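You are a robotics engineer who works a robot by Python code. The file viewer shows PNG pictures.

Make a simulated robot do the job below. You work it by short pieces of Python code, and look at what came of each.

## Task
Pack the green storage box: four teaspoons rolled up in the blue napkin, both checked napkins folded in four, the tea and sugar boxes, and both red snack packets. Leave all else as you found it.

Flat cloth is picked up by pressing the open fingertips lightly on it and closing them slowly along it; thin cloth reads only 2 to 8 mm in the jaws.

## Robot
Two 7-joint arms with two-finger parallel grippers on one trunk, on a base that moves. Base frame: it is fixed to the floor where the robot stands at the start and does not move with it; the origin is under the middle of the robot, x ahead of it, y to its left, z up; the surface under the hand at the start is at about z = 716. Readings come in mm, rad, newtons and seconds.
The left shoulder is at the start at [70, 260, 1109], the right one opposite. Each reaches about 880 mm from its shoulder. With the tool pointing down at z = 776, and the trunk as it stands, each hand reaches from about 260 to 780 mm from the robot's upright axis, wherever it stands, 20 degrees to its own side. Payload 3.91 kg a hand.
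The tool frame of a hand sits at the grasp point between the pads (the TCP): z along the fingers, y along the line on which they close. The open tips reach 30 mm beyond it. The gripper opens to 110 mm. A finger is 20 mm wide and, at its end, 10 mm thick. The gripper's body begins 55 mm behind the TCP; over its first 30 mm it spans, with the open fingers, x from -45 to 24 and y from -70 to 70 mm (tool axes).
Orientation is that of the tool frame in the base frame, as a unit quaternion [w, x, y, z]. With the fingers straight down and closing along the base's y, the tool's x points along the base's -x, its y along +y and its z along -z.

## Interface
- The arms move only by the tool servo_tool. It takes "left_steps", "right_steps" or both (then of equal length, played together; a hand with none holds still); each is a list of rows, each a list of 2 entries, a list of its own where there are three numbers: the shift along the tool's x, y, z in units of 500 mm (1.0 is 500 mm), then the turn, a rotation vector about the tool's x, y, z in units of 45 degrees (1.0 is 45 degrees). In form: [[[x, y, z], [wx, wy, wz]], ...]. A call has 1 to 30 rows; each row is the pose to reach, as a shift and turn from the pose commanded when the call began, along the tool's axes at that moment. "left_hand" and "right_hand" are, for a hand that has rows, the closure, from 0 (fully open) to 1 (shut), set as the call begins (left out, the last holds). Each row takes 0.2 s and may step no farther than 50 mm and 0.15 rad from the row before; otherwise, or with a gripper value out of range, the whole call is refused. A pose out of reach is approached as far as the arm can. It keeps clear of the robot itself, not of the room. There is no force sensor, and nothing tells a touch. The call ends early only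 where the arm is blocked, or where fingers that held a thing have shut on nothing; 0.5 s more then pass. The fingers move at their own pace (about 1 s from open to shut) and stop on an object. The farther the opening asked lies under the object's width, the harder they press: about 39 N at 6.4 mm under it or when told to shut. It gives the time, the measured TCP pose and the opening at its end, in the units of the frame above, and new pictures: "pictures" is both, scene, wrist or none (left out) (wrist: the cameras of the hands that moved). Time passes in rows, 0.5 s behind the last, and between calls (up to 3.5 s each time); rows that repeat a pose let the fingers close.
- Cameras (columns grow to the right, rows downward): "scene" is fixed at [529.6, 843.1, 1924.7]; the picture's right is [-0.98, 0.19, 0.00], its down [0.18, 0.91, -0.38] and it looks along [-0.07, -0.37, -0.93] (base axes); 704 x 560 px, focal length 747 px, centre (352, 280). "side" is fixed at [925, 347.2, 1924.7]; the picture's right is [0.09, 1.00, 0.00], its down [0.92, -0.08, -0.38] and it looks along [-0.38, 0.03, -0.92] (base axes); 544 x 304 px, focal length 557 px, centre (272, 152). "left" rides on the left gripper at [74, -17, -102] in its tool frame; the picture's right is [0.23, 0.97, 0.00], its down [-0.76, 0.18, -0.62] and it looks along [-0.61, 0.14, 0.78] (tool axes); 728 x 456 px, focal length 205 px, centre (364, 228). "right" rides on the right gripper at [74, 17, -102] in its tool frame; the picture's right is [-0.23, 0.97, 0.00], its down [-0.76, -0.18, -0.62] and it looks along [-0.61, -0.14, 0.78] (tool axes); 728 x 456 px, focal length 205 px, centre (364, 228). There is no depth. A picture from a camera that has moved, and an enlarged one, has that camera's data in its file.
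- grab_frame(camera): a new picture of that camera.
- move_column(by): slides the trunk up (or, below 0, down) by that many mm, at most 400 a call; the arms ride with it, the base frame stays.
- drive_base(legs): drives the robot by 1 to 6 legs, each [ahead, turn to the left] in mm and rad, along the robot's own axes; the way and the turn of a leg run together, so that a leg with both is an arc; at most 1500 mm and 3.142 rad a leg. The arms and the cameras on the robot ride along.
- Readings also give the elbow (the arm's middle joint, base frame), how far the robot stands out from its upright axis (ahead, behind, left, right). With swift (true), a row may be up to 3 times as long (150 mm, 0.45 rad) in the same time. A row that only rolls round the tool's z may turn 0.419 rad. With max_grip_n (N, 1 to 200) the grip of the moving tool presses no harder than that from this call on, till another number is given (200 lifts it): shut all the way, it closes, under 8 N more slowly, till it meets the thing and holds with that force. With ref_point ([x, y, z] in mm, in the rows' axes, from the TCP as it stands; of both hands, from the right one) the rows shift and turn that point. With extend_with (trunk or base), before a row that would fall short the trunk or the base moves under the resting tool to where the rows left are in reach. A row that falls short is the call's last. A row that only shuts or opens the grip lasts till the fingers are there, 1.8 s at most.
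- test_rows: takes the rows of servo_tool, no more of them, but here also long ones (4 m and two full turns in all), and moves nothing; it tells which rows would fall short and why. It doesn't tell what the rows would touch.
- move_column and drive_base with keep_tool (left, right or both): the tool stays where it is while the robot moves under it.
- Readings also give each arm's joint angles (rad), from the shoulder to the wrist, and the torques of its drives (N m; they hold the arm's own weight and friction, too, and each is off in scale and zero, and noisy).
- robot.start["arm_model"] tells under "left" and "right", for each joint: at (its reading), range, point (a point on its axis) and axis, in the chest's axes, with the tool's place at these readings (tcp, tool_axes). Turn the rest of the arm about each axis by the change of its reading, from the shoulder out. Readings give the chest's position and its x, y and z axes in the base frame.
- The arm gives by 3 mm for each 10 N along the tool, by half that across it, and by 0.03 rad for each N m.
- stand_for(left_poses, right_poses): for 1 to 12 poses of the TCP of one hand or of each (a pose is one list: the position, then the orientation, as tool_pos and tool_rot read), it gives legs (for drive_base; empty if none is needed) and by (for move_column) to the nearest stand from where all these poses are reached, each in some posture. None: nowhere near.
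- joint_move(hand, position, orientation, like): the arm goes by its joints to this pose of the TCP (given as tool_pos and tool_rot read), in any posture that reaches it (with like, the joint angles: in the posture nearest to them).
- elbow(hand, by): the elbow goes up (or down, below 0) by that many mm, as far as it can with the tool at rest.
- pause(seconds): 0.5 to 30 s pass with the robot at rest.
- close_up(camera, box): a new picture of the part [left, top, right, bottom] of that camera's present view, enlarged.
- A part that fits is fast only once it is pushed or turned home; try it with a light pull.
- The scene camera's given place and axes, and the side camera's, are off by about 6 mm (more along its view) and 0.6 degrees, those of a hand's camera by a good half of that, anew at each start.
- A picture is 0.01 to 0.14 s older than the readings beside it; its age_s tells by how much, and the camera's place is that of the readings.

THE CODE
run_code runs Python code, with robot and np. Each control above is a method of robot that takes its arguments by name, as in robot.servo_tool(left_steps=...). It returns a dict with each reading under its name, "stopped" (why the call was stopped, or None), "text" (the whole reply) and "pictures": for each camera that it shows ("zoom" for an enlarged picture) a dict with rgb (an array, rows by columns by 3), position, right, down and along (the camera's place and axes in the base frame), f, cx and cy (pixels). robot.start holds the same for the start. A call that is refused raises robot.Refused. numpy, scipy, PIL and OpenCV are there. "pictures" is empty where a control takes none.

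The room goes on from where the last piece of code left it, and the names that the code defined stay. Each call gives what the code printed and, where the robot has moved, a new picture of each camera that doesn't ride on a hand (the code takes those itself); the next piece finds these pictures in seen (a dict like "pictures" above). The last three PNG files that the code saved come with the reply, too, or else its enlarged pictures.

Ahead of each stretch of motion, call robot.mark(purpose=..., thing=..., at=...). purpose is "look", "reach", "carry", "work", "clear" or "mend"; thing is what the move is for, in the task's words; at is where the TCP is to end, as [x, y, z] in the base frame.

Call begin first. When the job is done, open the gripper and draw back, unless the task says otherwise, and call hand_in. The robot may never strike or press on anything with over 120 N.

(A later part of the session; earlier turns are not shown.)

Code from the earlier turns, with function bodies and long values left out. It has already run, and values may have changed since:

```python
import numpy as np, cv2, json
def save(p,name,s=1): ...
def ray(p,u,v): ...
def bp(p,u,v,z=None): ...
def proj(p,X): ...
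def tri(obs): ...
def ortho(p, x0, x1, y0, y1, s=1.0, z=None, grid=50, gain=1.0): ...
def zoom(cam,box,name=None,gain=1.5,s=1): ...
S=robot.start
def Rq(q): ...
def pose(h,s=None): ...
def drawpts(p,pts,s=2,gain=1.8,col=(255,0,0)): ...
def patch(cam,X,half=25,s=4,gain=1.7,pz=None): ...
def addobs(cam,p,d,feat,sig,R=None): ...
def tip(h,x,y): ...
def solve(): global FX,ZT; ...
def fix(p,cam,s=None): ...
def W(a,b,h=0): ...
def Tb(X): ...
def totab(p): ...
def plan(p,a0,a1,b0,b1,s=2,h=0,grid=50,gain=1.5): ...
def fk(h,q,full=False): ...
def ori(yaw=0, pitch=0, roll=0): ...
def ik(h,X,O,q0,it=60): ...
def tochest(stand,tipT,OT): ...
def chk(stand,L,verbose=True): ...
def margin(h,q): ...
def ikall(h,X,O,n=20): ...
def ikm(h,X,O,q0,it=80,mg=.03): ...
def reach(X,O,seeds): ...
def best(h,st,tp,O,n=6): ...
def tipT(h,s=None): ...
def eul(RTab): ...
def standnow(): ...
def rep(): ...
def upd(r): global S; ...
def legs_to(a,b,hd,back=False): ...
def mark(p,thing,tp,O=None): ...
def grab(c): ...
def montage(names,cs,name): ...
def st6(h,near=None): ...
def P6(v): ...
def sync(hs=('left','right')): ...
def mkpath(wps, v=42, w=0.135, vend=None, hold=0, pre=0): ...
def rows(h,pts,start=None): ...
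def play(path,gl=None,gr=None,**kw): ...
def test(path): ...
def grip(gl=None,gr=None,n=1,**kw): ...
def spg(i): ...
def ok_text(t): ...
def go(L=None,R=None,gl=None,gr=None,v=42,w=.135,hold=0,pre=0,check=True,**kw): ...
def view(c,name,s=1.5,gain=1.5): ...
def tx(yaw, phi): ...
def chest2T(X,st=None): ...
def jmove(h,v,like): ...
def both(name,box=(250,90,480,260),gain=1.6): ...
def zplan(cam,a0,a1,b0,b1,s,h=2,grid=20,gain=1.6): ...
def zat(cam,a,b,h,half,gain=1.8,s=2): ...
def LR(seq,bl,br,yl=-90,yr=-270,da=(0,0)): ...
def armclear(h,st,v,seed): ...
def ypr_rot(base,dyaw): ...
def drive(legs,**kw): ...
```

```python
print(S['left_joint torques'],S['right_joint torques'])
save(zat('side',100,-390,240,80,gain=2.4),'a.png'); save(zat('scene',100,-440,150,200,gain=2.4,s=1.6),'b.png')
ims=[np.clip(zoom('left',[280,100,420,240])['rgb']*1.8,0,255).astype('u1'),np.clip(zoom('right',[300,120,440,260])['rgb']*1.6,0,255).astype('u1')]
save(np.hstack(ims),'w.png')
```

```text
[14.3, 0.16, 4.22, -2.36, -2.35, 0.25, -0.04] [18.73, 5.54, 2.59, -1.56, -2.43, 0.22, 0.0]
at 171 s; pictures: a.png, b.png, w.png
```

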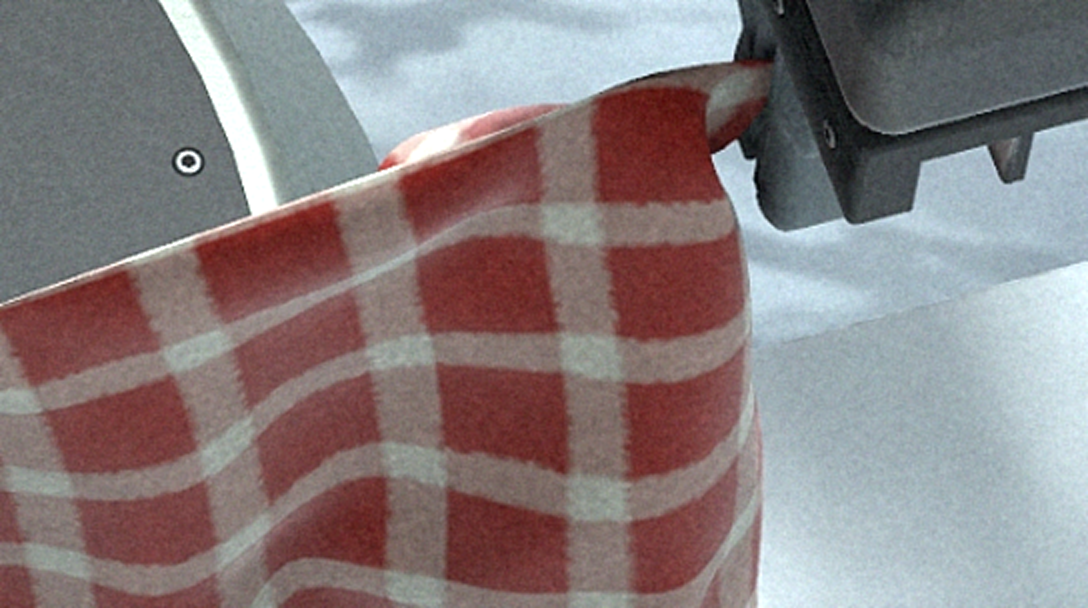

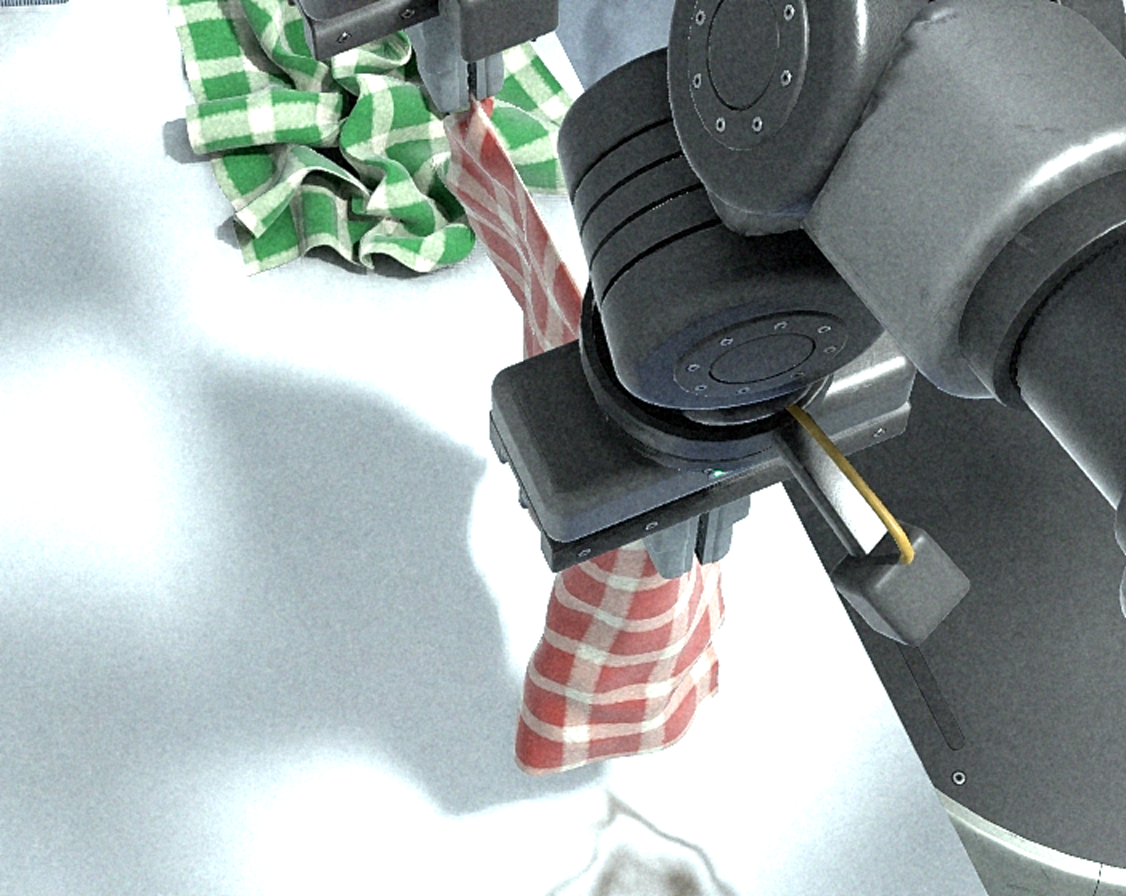

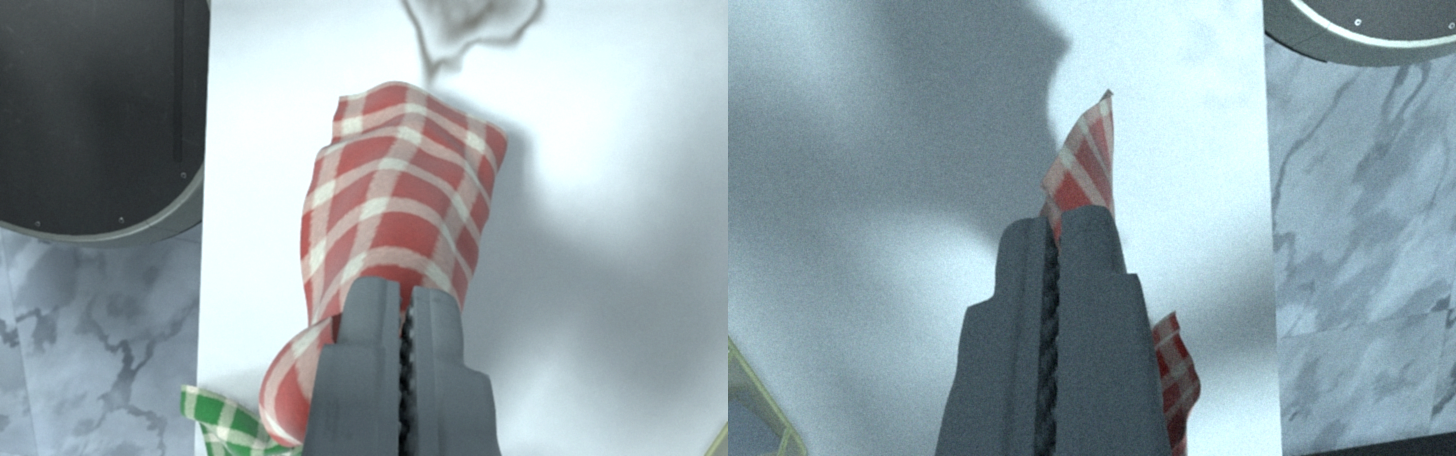

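```python
mark('mend','red checked napkin',(290,-445,10))
seq=[(62,272,22),(58,250,25),(95,205,21),(170,128,12),(245,52,3),(290,12,0)]
go(L=[[a,-354+d,h,-90,0,0] for a,h,d in seq],R=[[a,-532+d,h,-270,0,0] for a,h,d in seq],v=32); rep()
save(zplan('scene',-10,340,-600,-240,3,h=3,gain=2.),'a.png'); save(zplan('side',-10,340,-600,-240,3,h=3,gain=2.),'b.png'); both('w.png',(150,30,600,310),1.8)
```

```text
t 173.9 stopped None stand [-3.122e+02 -5.210e+02  1.000e-01  1.109e+03]
  left tip [ 289.3 -354.3   13.7] ypr [-90.    0.2  -0. ] gap 1.7 cmd-meas [ 0.8  0.2 -1.7] q [ 1.68  0.21 -2.17  1.3  -1.03  0.24  1.13]
  right tip [ 290.2 -529.7   13.8] ypr [90.1  0.3  0.2] gap 1.4 cmd-meas [-0.1 -2.1 -1.8] q [ 1.64 -0.18 -2.2   0.98 -1.04  0.4   1.24]
at 180 s; pictures: scene, side, a.png, b.png, w.png
```

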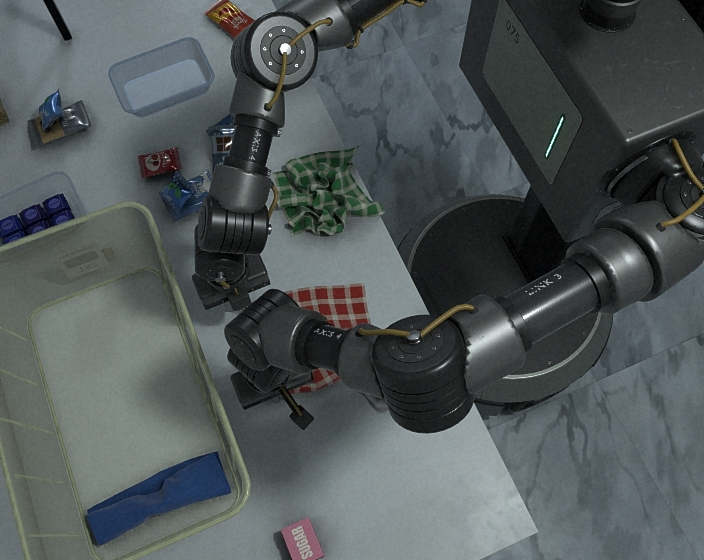

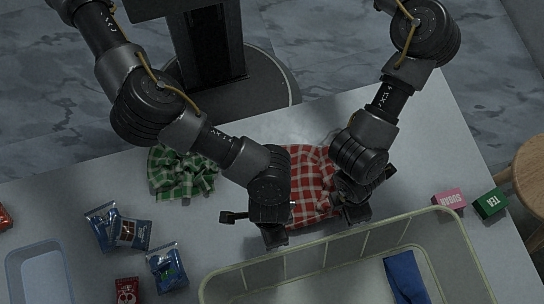

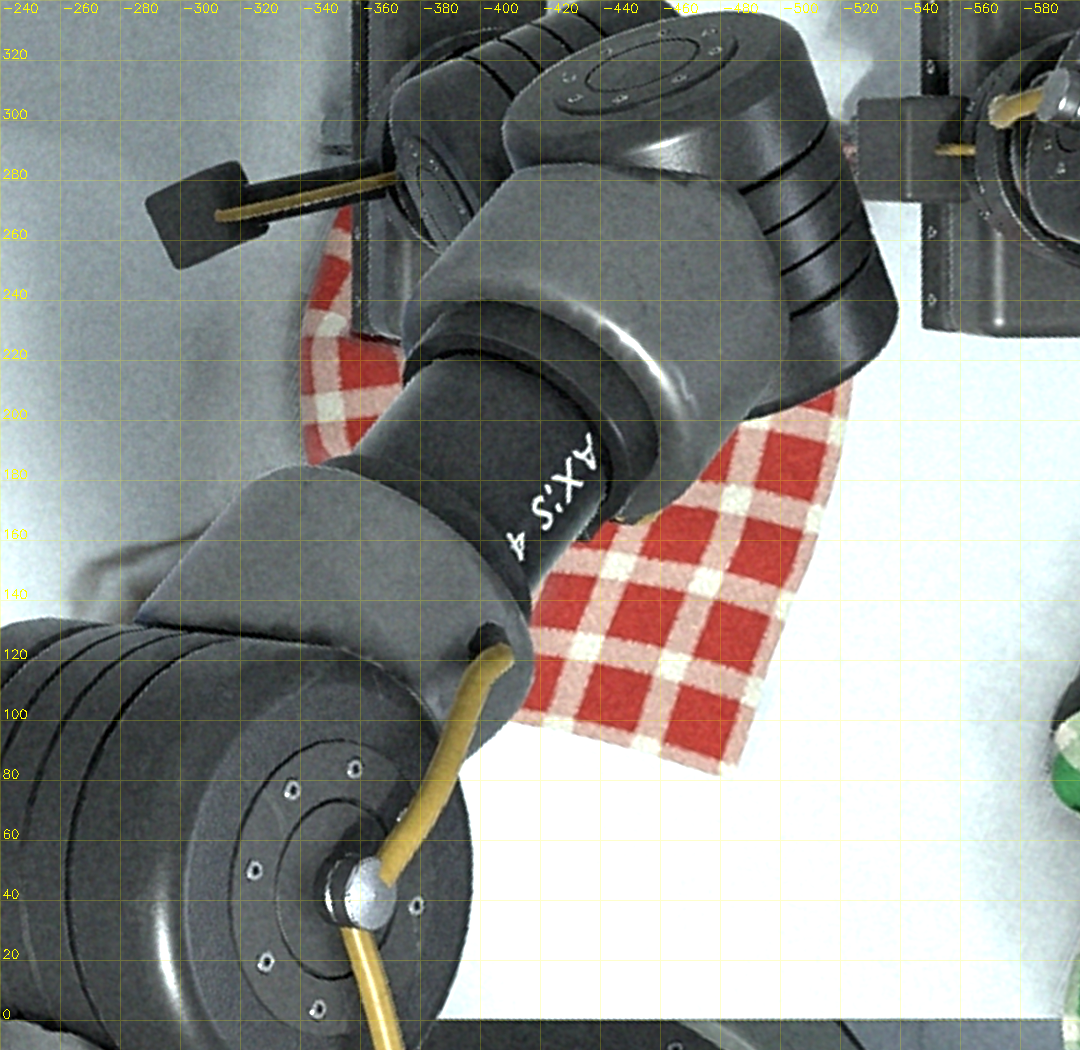

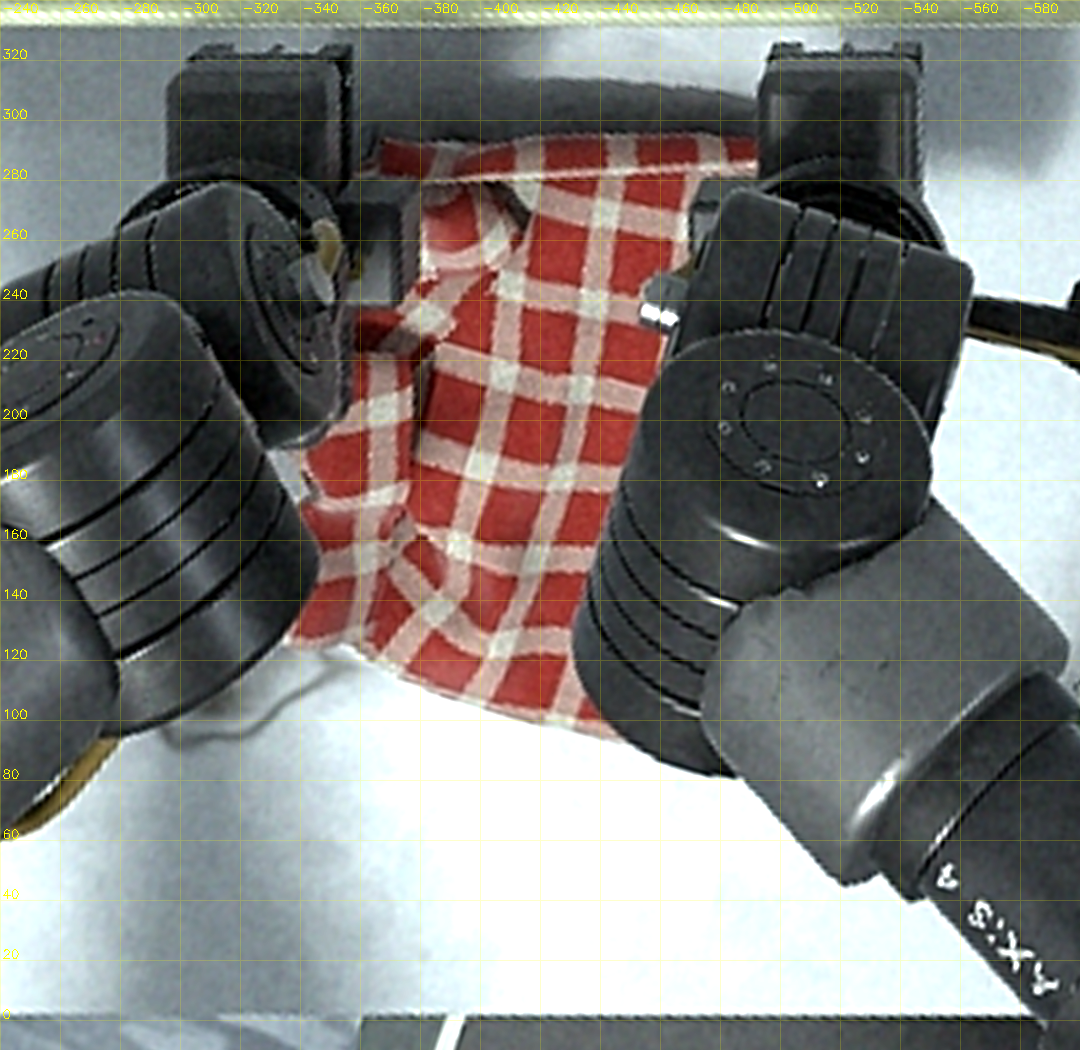

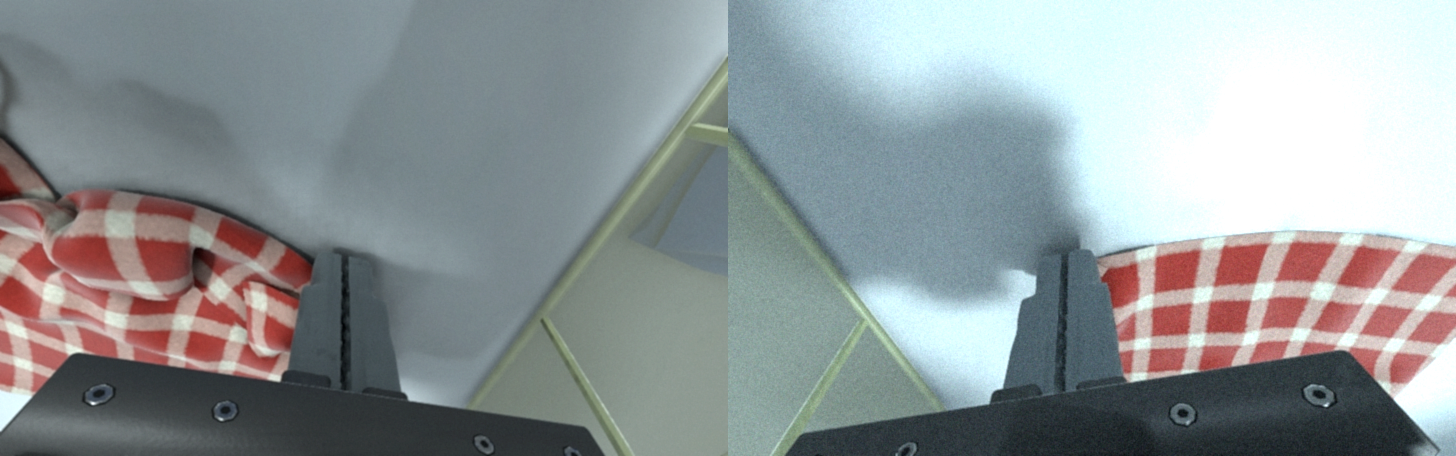

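```python
go(L=[[290,-358,12,-90,0,0]],v=10,check=False)
grip(gl=26)
go(L=[[289,-352,40,-90,0,0],[255,-330,95,-90,0,0]],v=30); rep()
view('left','l.png',1.8,1.8); save(zplan('left',60,330,-480,-260,3.6,h=8,gain=2.),'a.png'); save(zplan('side',60,330,-480,-260,3.6,h=8,gain=2.),'b.png')
```

```text
t 186.5 stopped None stand [-3.1150e+02 -5.2110e+02  1.0000e-01  1.1081e+03]
  left tip [ 254.9 -330.4   95.5] ypr [-90.    0.2   0.1] gap 25.7 cmd-meas [ 0.2  0.5 -0.5] q [ 1.85  0.34 -2.1   1.59 -1.13  0.25  1.23]
  right tip [ 290.2 -530.8   12. ] ypr [90.1  0.2 -0. ] gap 1.4 cmd-meas [-0.1 -1.2  0. ] q [ 1.64 -0.18 -2.21  0.98 -1.04  0.4   1.24]
at 187 s; pictures: scene, side, l.png, a.png, b.png
```

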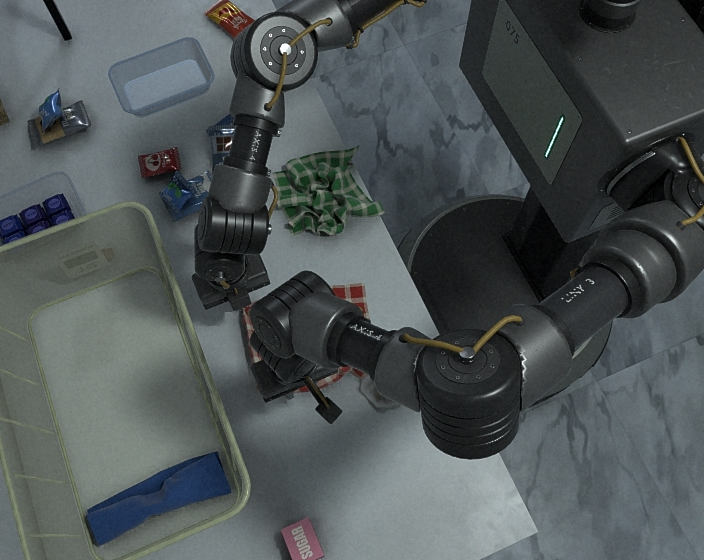

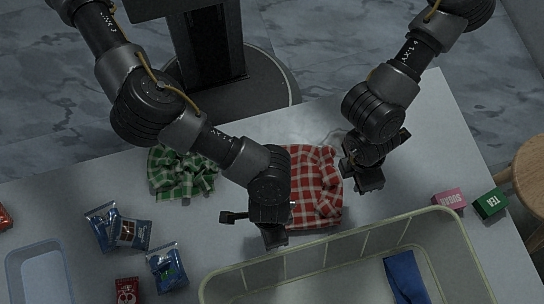

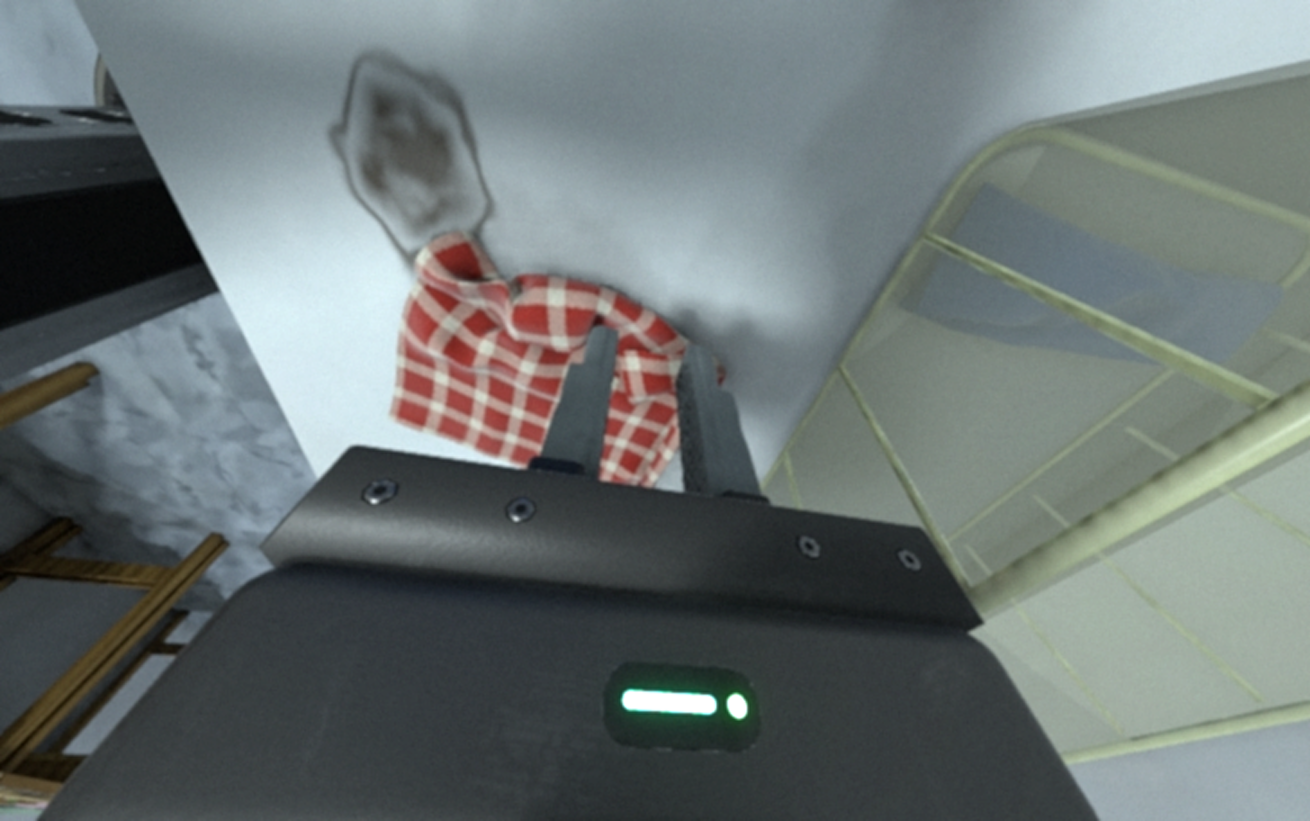

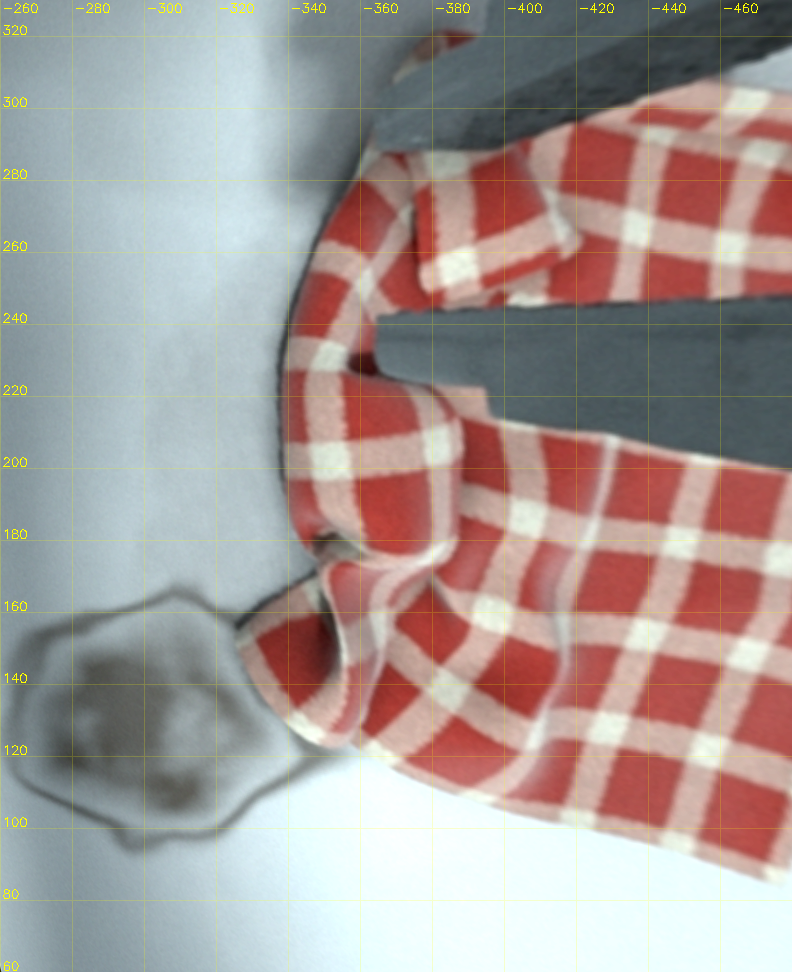

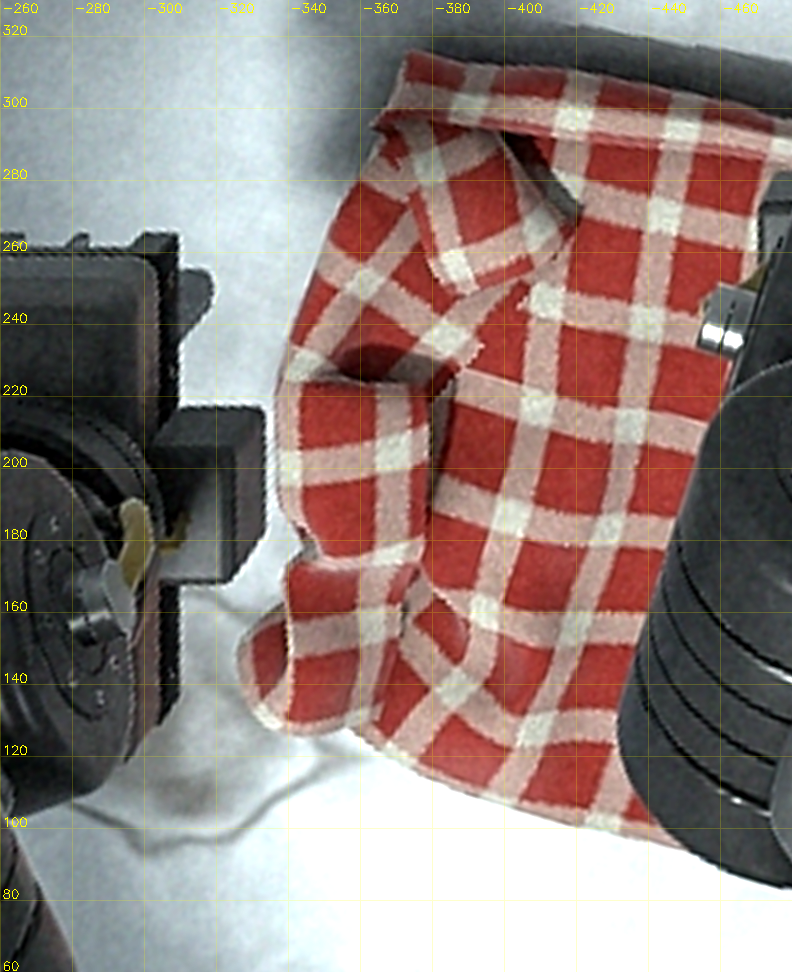

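```python
save(zat('side',255,-385,10,75,gain=2.2),'a.png'); save(zat('left',262,-388,10,55,gain=2.0,s=1.5),'b.png'); save(zat('right',270,-400,10,120,gain=1.6,s=1.5),'c.png')
```

```text
at 187 s; pictures: a.png, b.png, c.png
```

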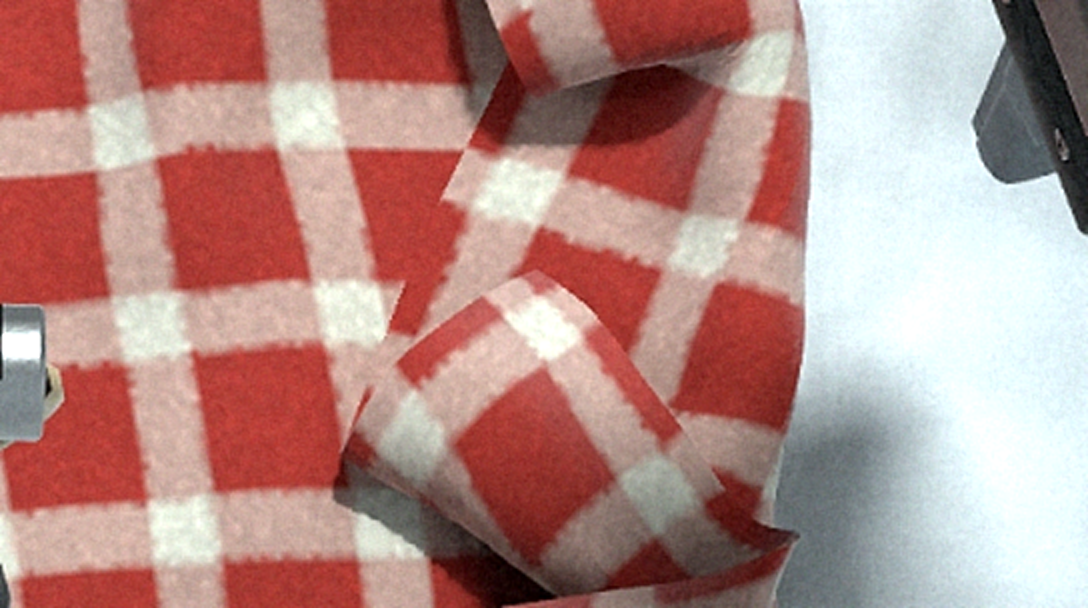

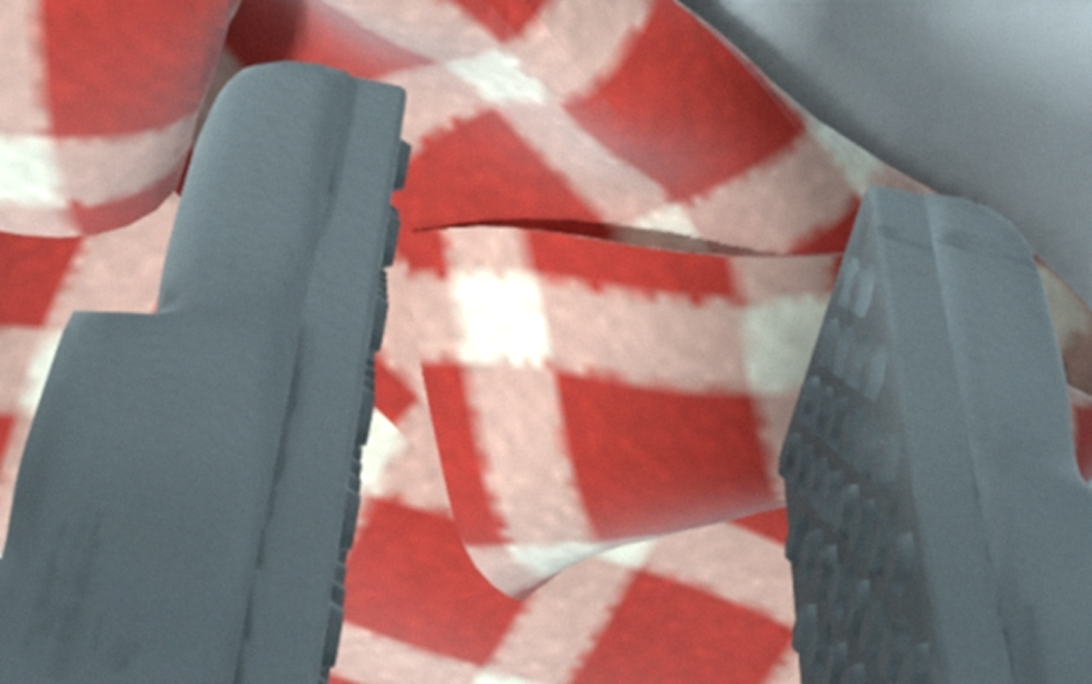

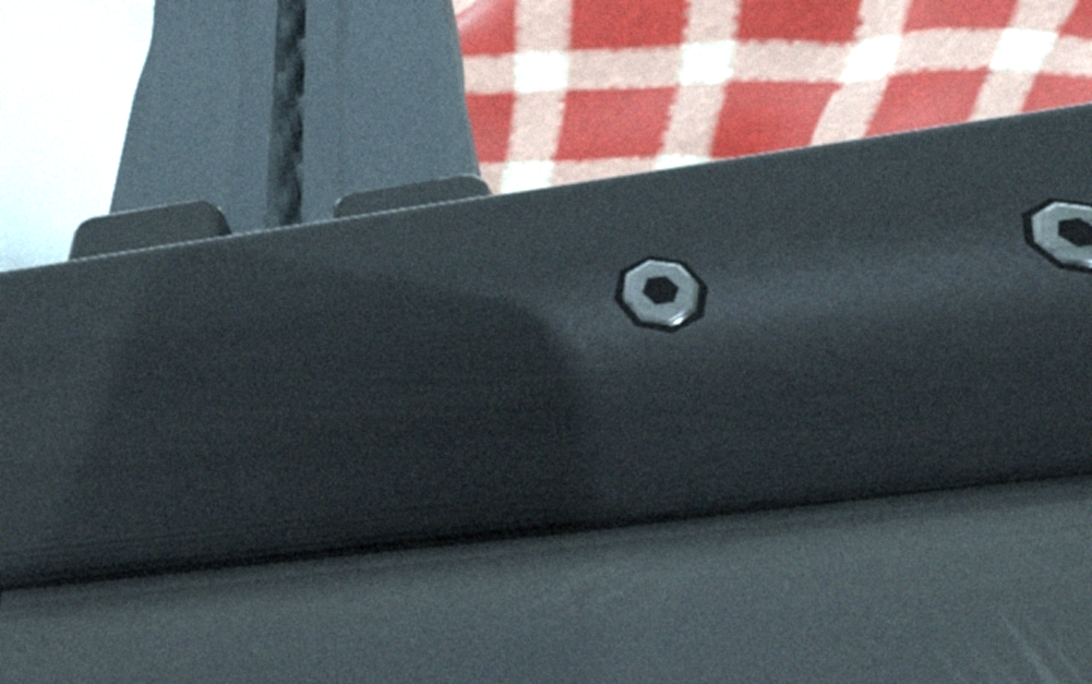

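```python
go(R=[[291,-531,4,-270,0,0]],v=8)
play({'right':np.array([[295,-531,4,-270,0,0],[299,-531,4,-270,0,0]])},gr=24)
go(L=[[225,-345,100,-105,0,0],[170,-385,95,-140,0,0],[118,-425,75,-180,0,0]],R=[[303,-532,25,-270,0,0],[285,-545,65,-240,0,0],[262,-560,75,-190,0,0]],gl=22); rep()
save(zplan('right',60,330,-580,-360,3.6,h=2,gain=1.6),'a.png'); save(zplan('left',40,220,-560,-380,5,h=2,gain=1.8),'b.png'); save(zplan('side',60,330,-580,-320,3.6,h=2,gain=2.),'c.png')
```

```text
t 191.6 stopped None stand [-3.1160e+02 -5.2120e+02  1.0000e-01  1.1091e+03]
  left tip [ 117.7 -425.1   75.2] ypr [179.9   0.2  -0. ] gap 21.7 cmd-meas [ 0.4  0.  -0.2] q [ 1.89  0.16 -2.12  2.05 -1.    0.06  0.25]
  right tip [ 261.6 -558.6   75.1] ypr [1.699e+02 2.000e-01 1.000e-01] gap 23.5 cmd-meas [ 0.6 -1.3 -0.1] q [ 1.85 -0.07 -2.25  1.35 -0.93  0.41  0.06]
at 192 s; pictures: scene, side, a.png, b.png, c.png
```

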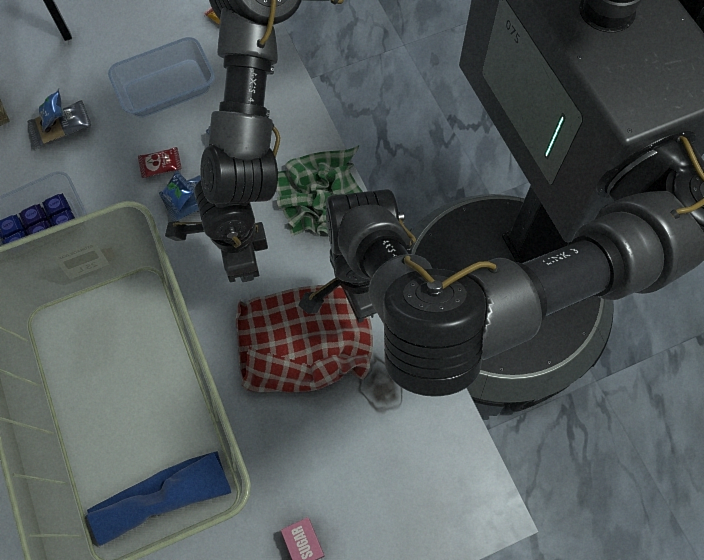

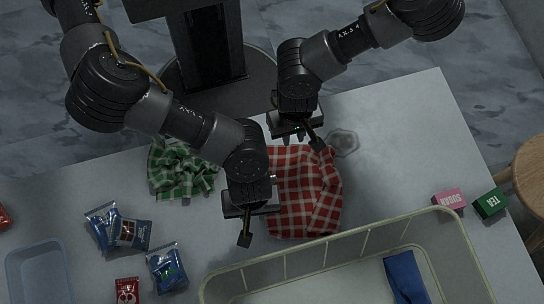

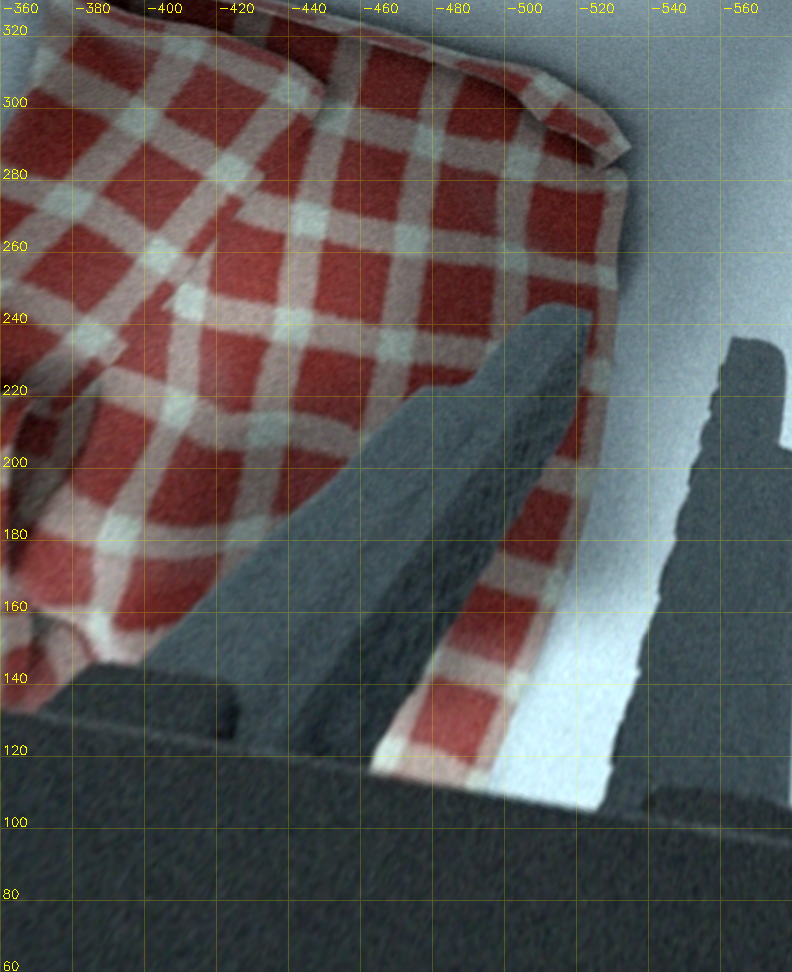

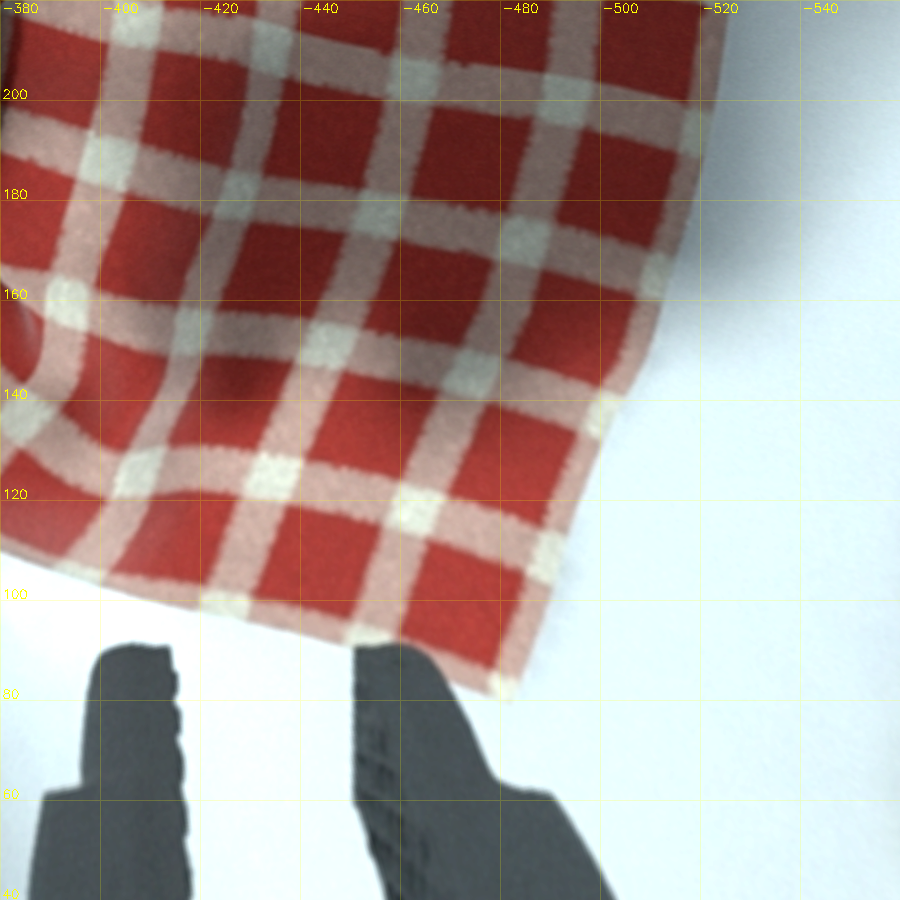

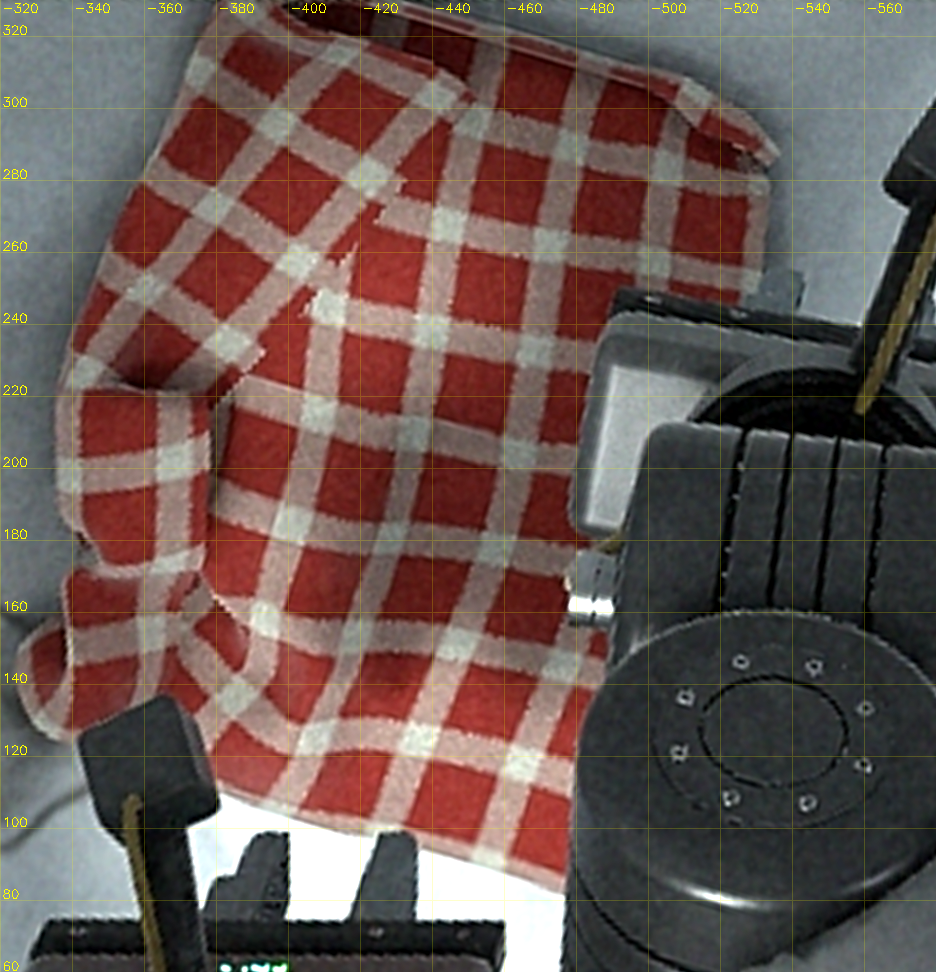

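```python
save(zat('right',295,-490,8,75,gain=1.8,s=1.6),'a.png'); save(zat('scene',295,-460,8,100,gain=2.2,s=1.6),'b.png'); save(zat('side',295,-460,8,100,gain=2.2),'c.png')
```

```text
at 192 s; pictures: a.png, b.png, c.png
```

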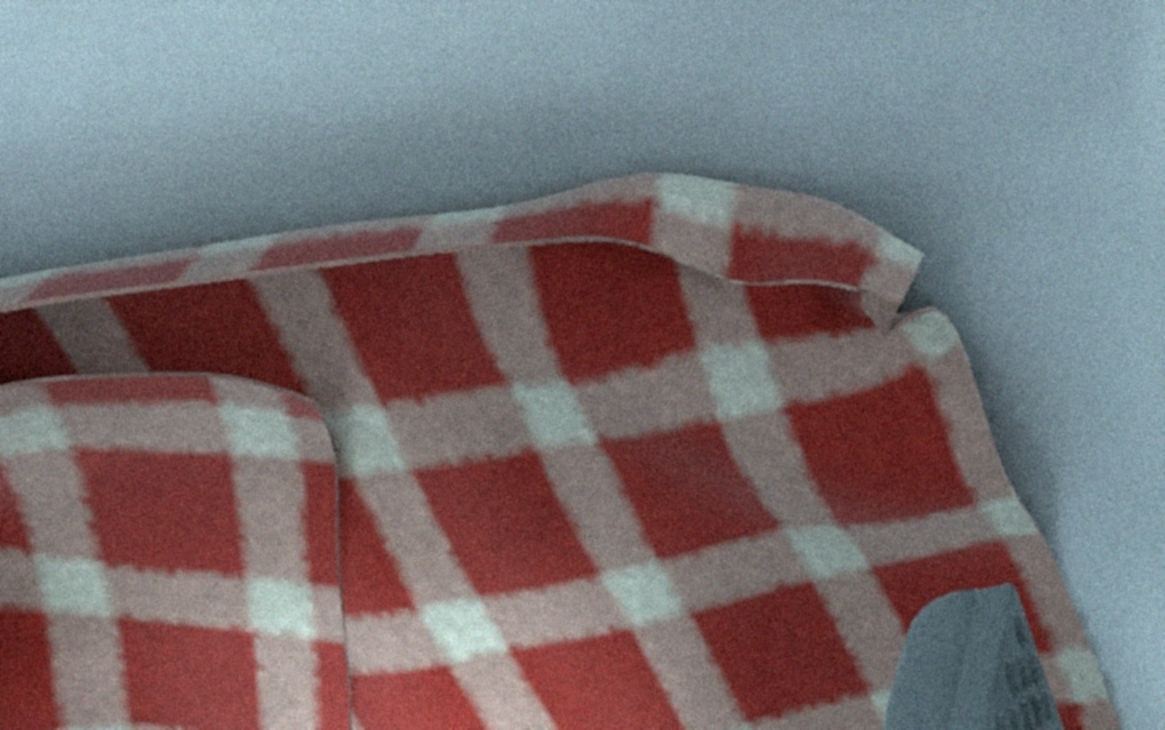

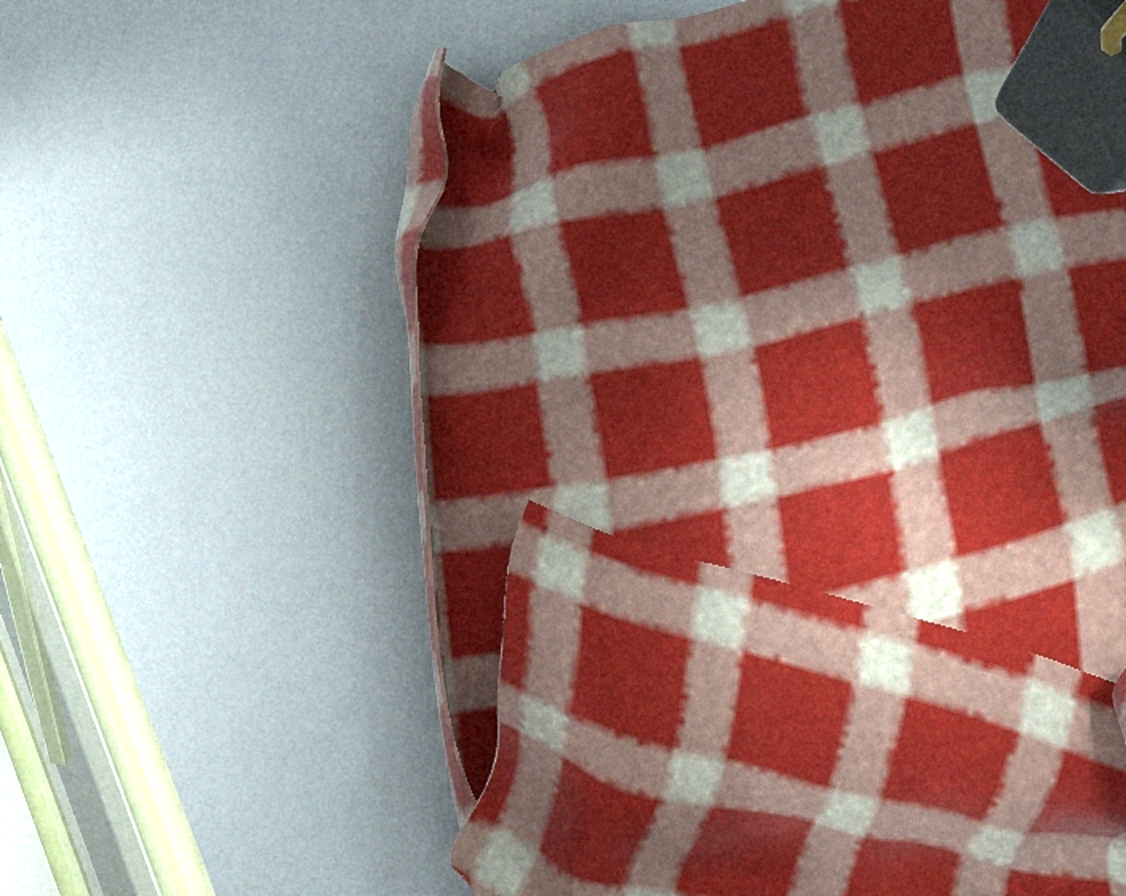

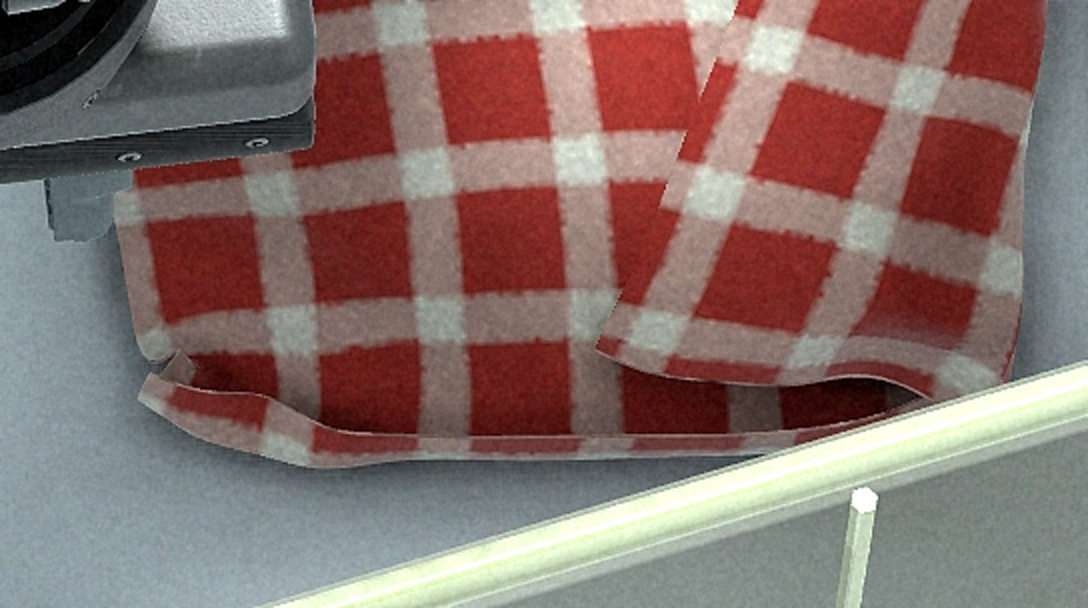

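```python
mark('mend','red checked napkin',(55,-470,8))
go(L=[[101,-463,35,-195,0,0],[97.2,-472.7,6,-199,0,0]],v=28)
go(L=[[97.2,-472.7,0,-199,0,0]],v=4)
grip(gl=0,max_grip_n=7.5); print(S['left_finger_gap'])
save(zat('left',97,-473,2,45,s=1.4),'w.png')
assert 1<S['left_finger_gap']<9
go(L=[[93,-472,8,-198,0,0],[52,-468,8,-190,0,0]],gl=0,max_grip_n=15,v=18); rep()
save(zplan('right',160,330,-580,-400,5,h=2,gain=1.6),'a.png'); save(zplan('scene',20,330,-580,-300,3.2,h=2,gain=2.),'c.png')
```

```text
0.0
Traceback (most recent call last):
  File "code60", line 7, in <module>
    assert 1<S['left_finger_gap']<9
           ^^^^^^^^^^^^^^^^^^^^^^^^
AssertionError
at 196 s; pictures: scene, side, w.png
```

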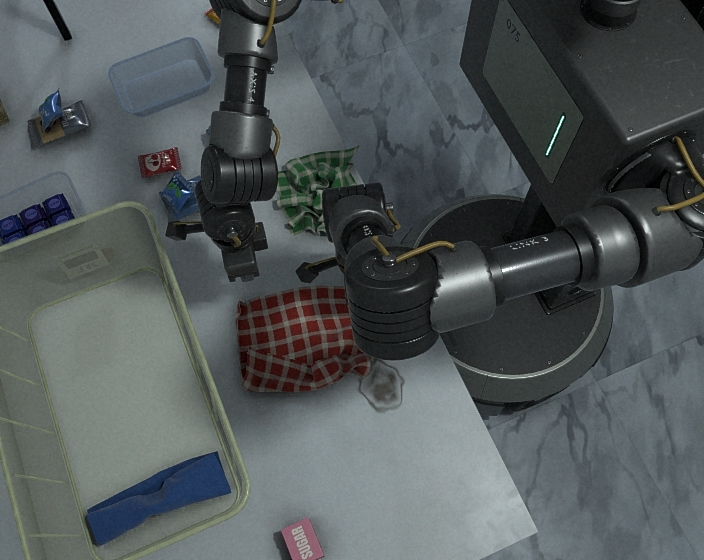

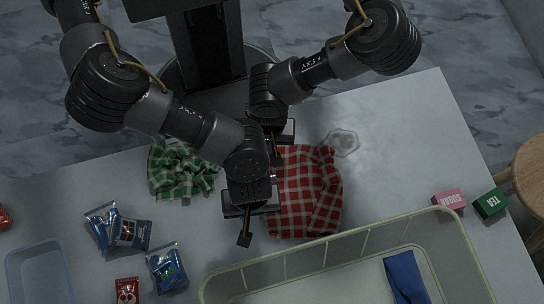

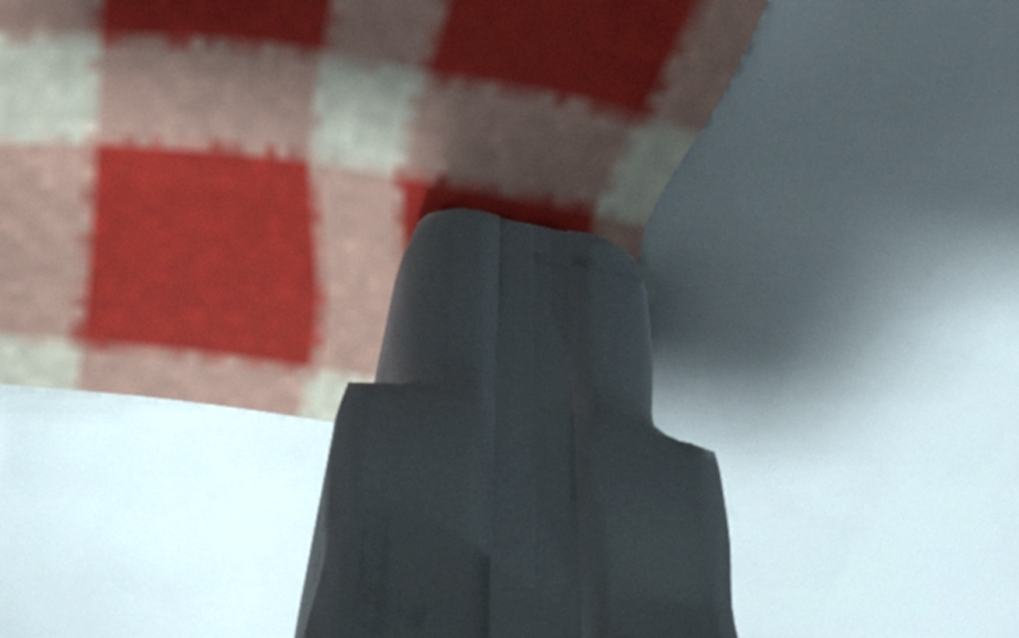

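```python
rep(); save(zplan('left',60,200,-540,-400,6,h=2,grid=10,gain=1.8),'b.png')
```

```text
t 195.7 stopped None stand [-3.1200e+02 -5.2140e+02  1.0000e-01  1.1109e+03]
  left tip [  96.7 -473.5    2.2] ypr [ 1.607e+02  2.000e-01 -1.000e-01] gap 0.0 cmd-meas [ 0.6  0.8 -2.2] q [ 1.73 -0.01 -2.18  1.94 -0.94 -0.06 -0.03]
  right tip [ 261.2 -558.8   75.3] ypr [1.698e+02 2.000e-01 1.000e-01] gap 23.5 cmd-meas [ 0.9 -1.2 -0.3] q [ 1.85 -0.07 -2.25  1.35 -0.93  0.41  0.07]
at 196 s; pictures: b.png
```

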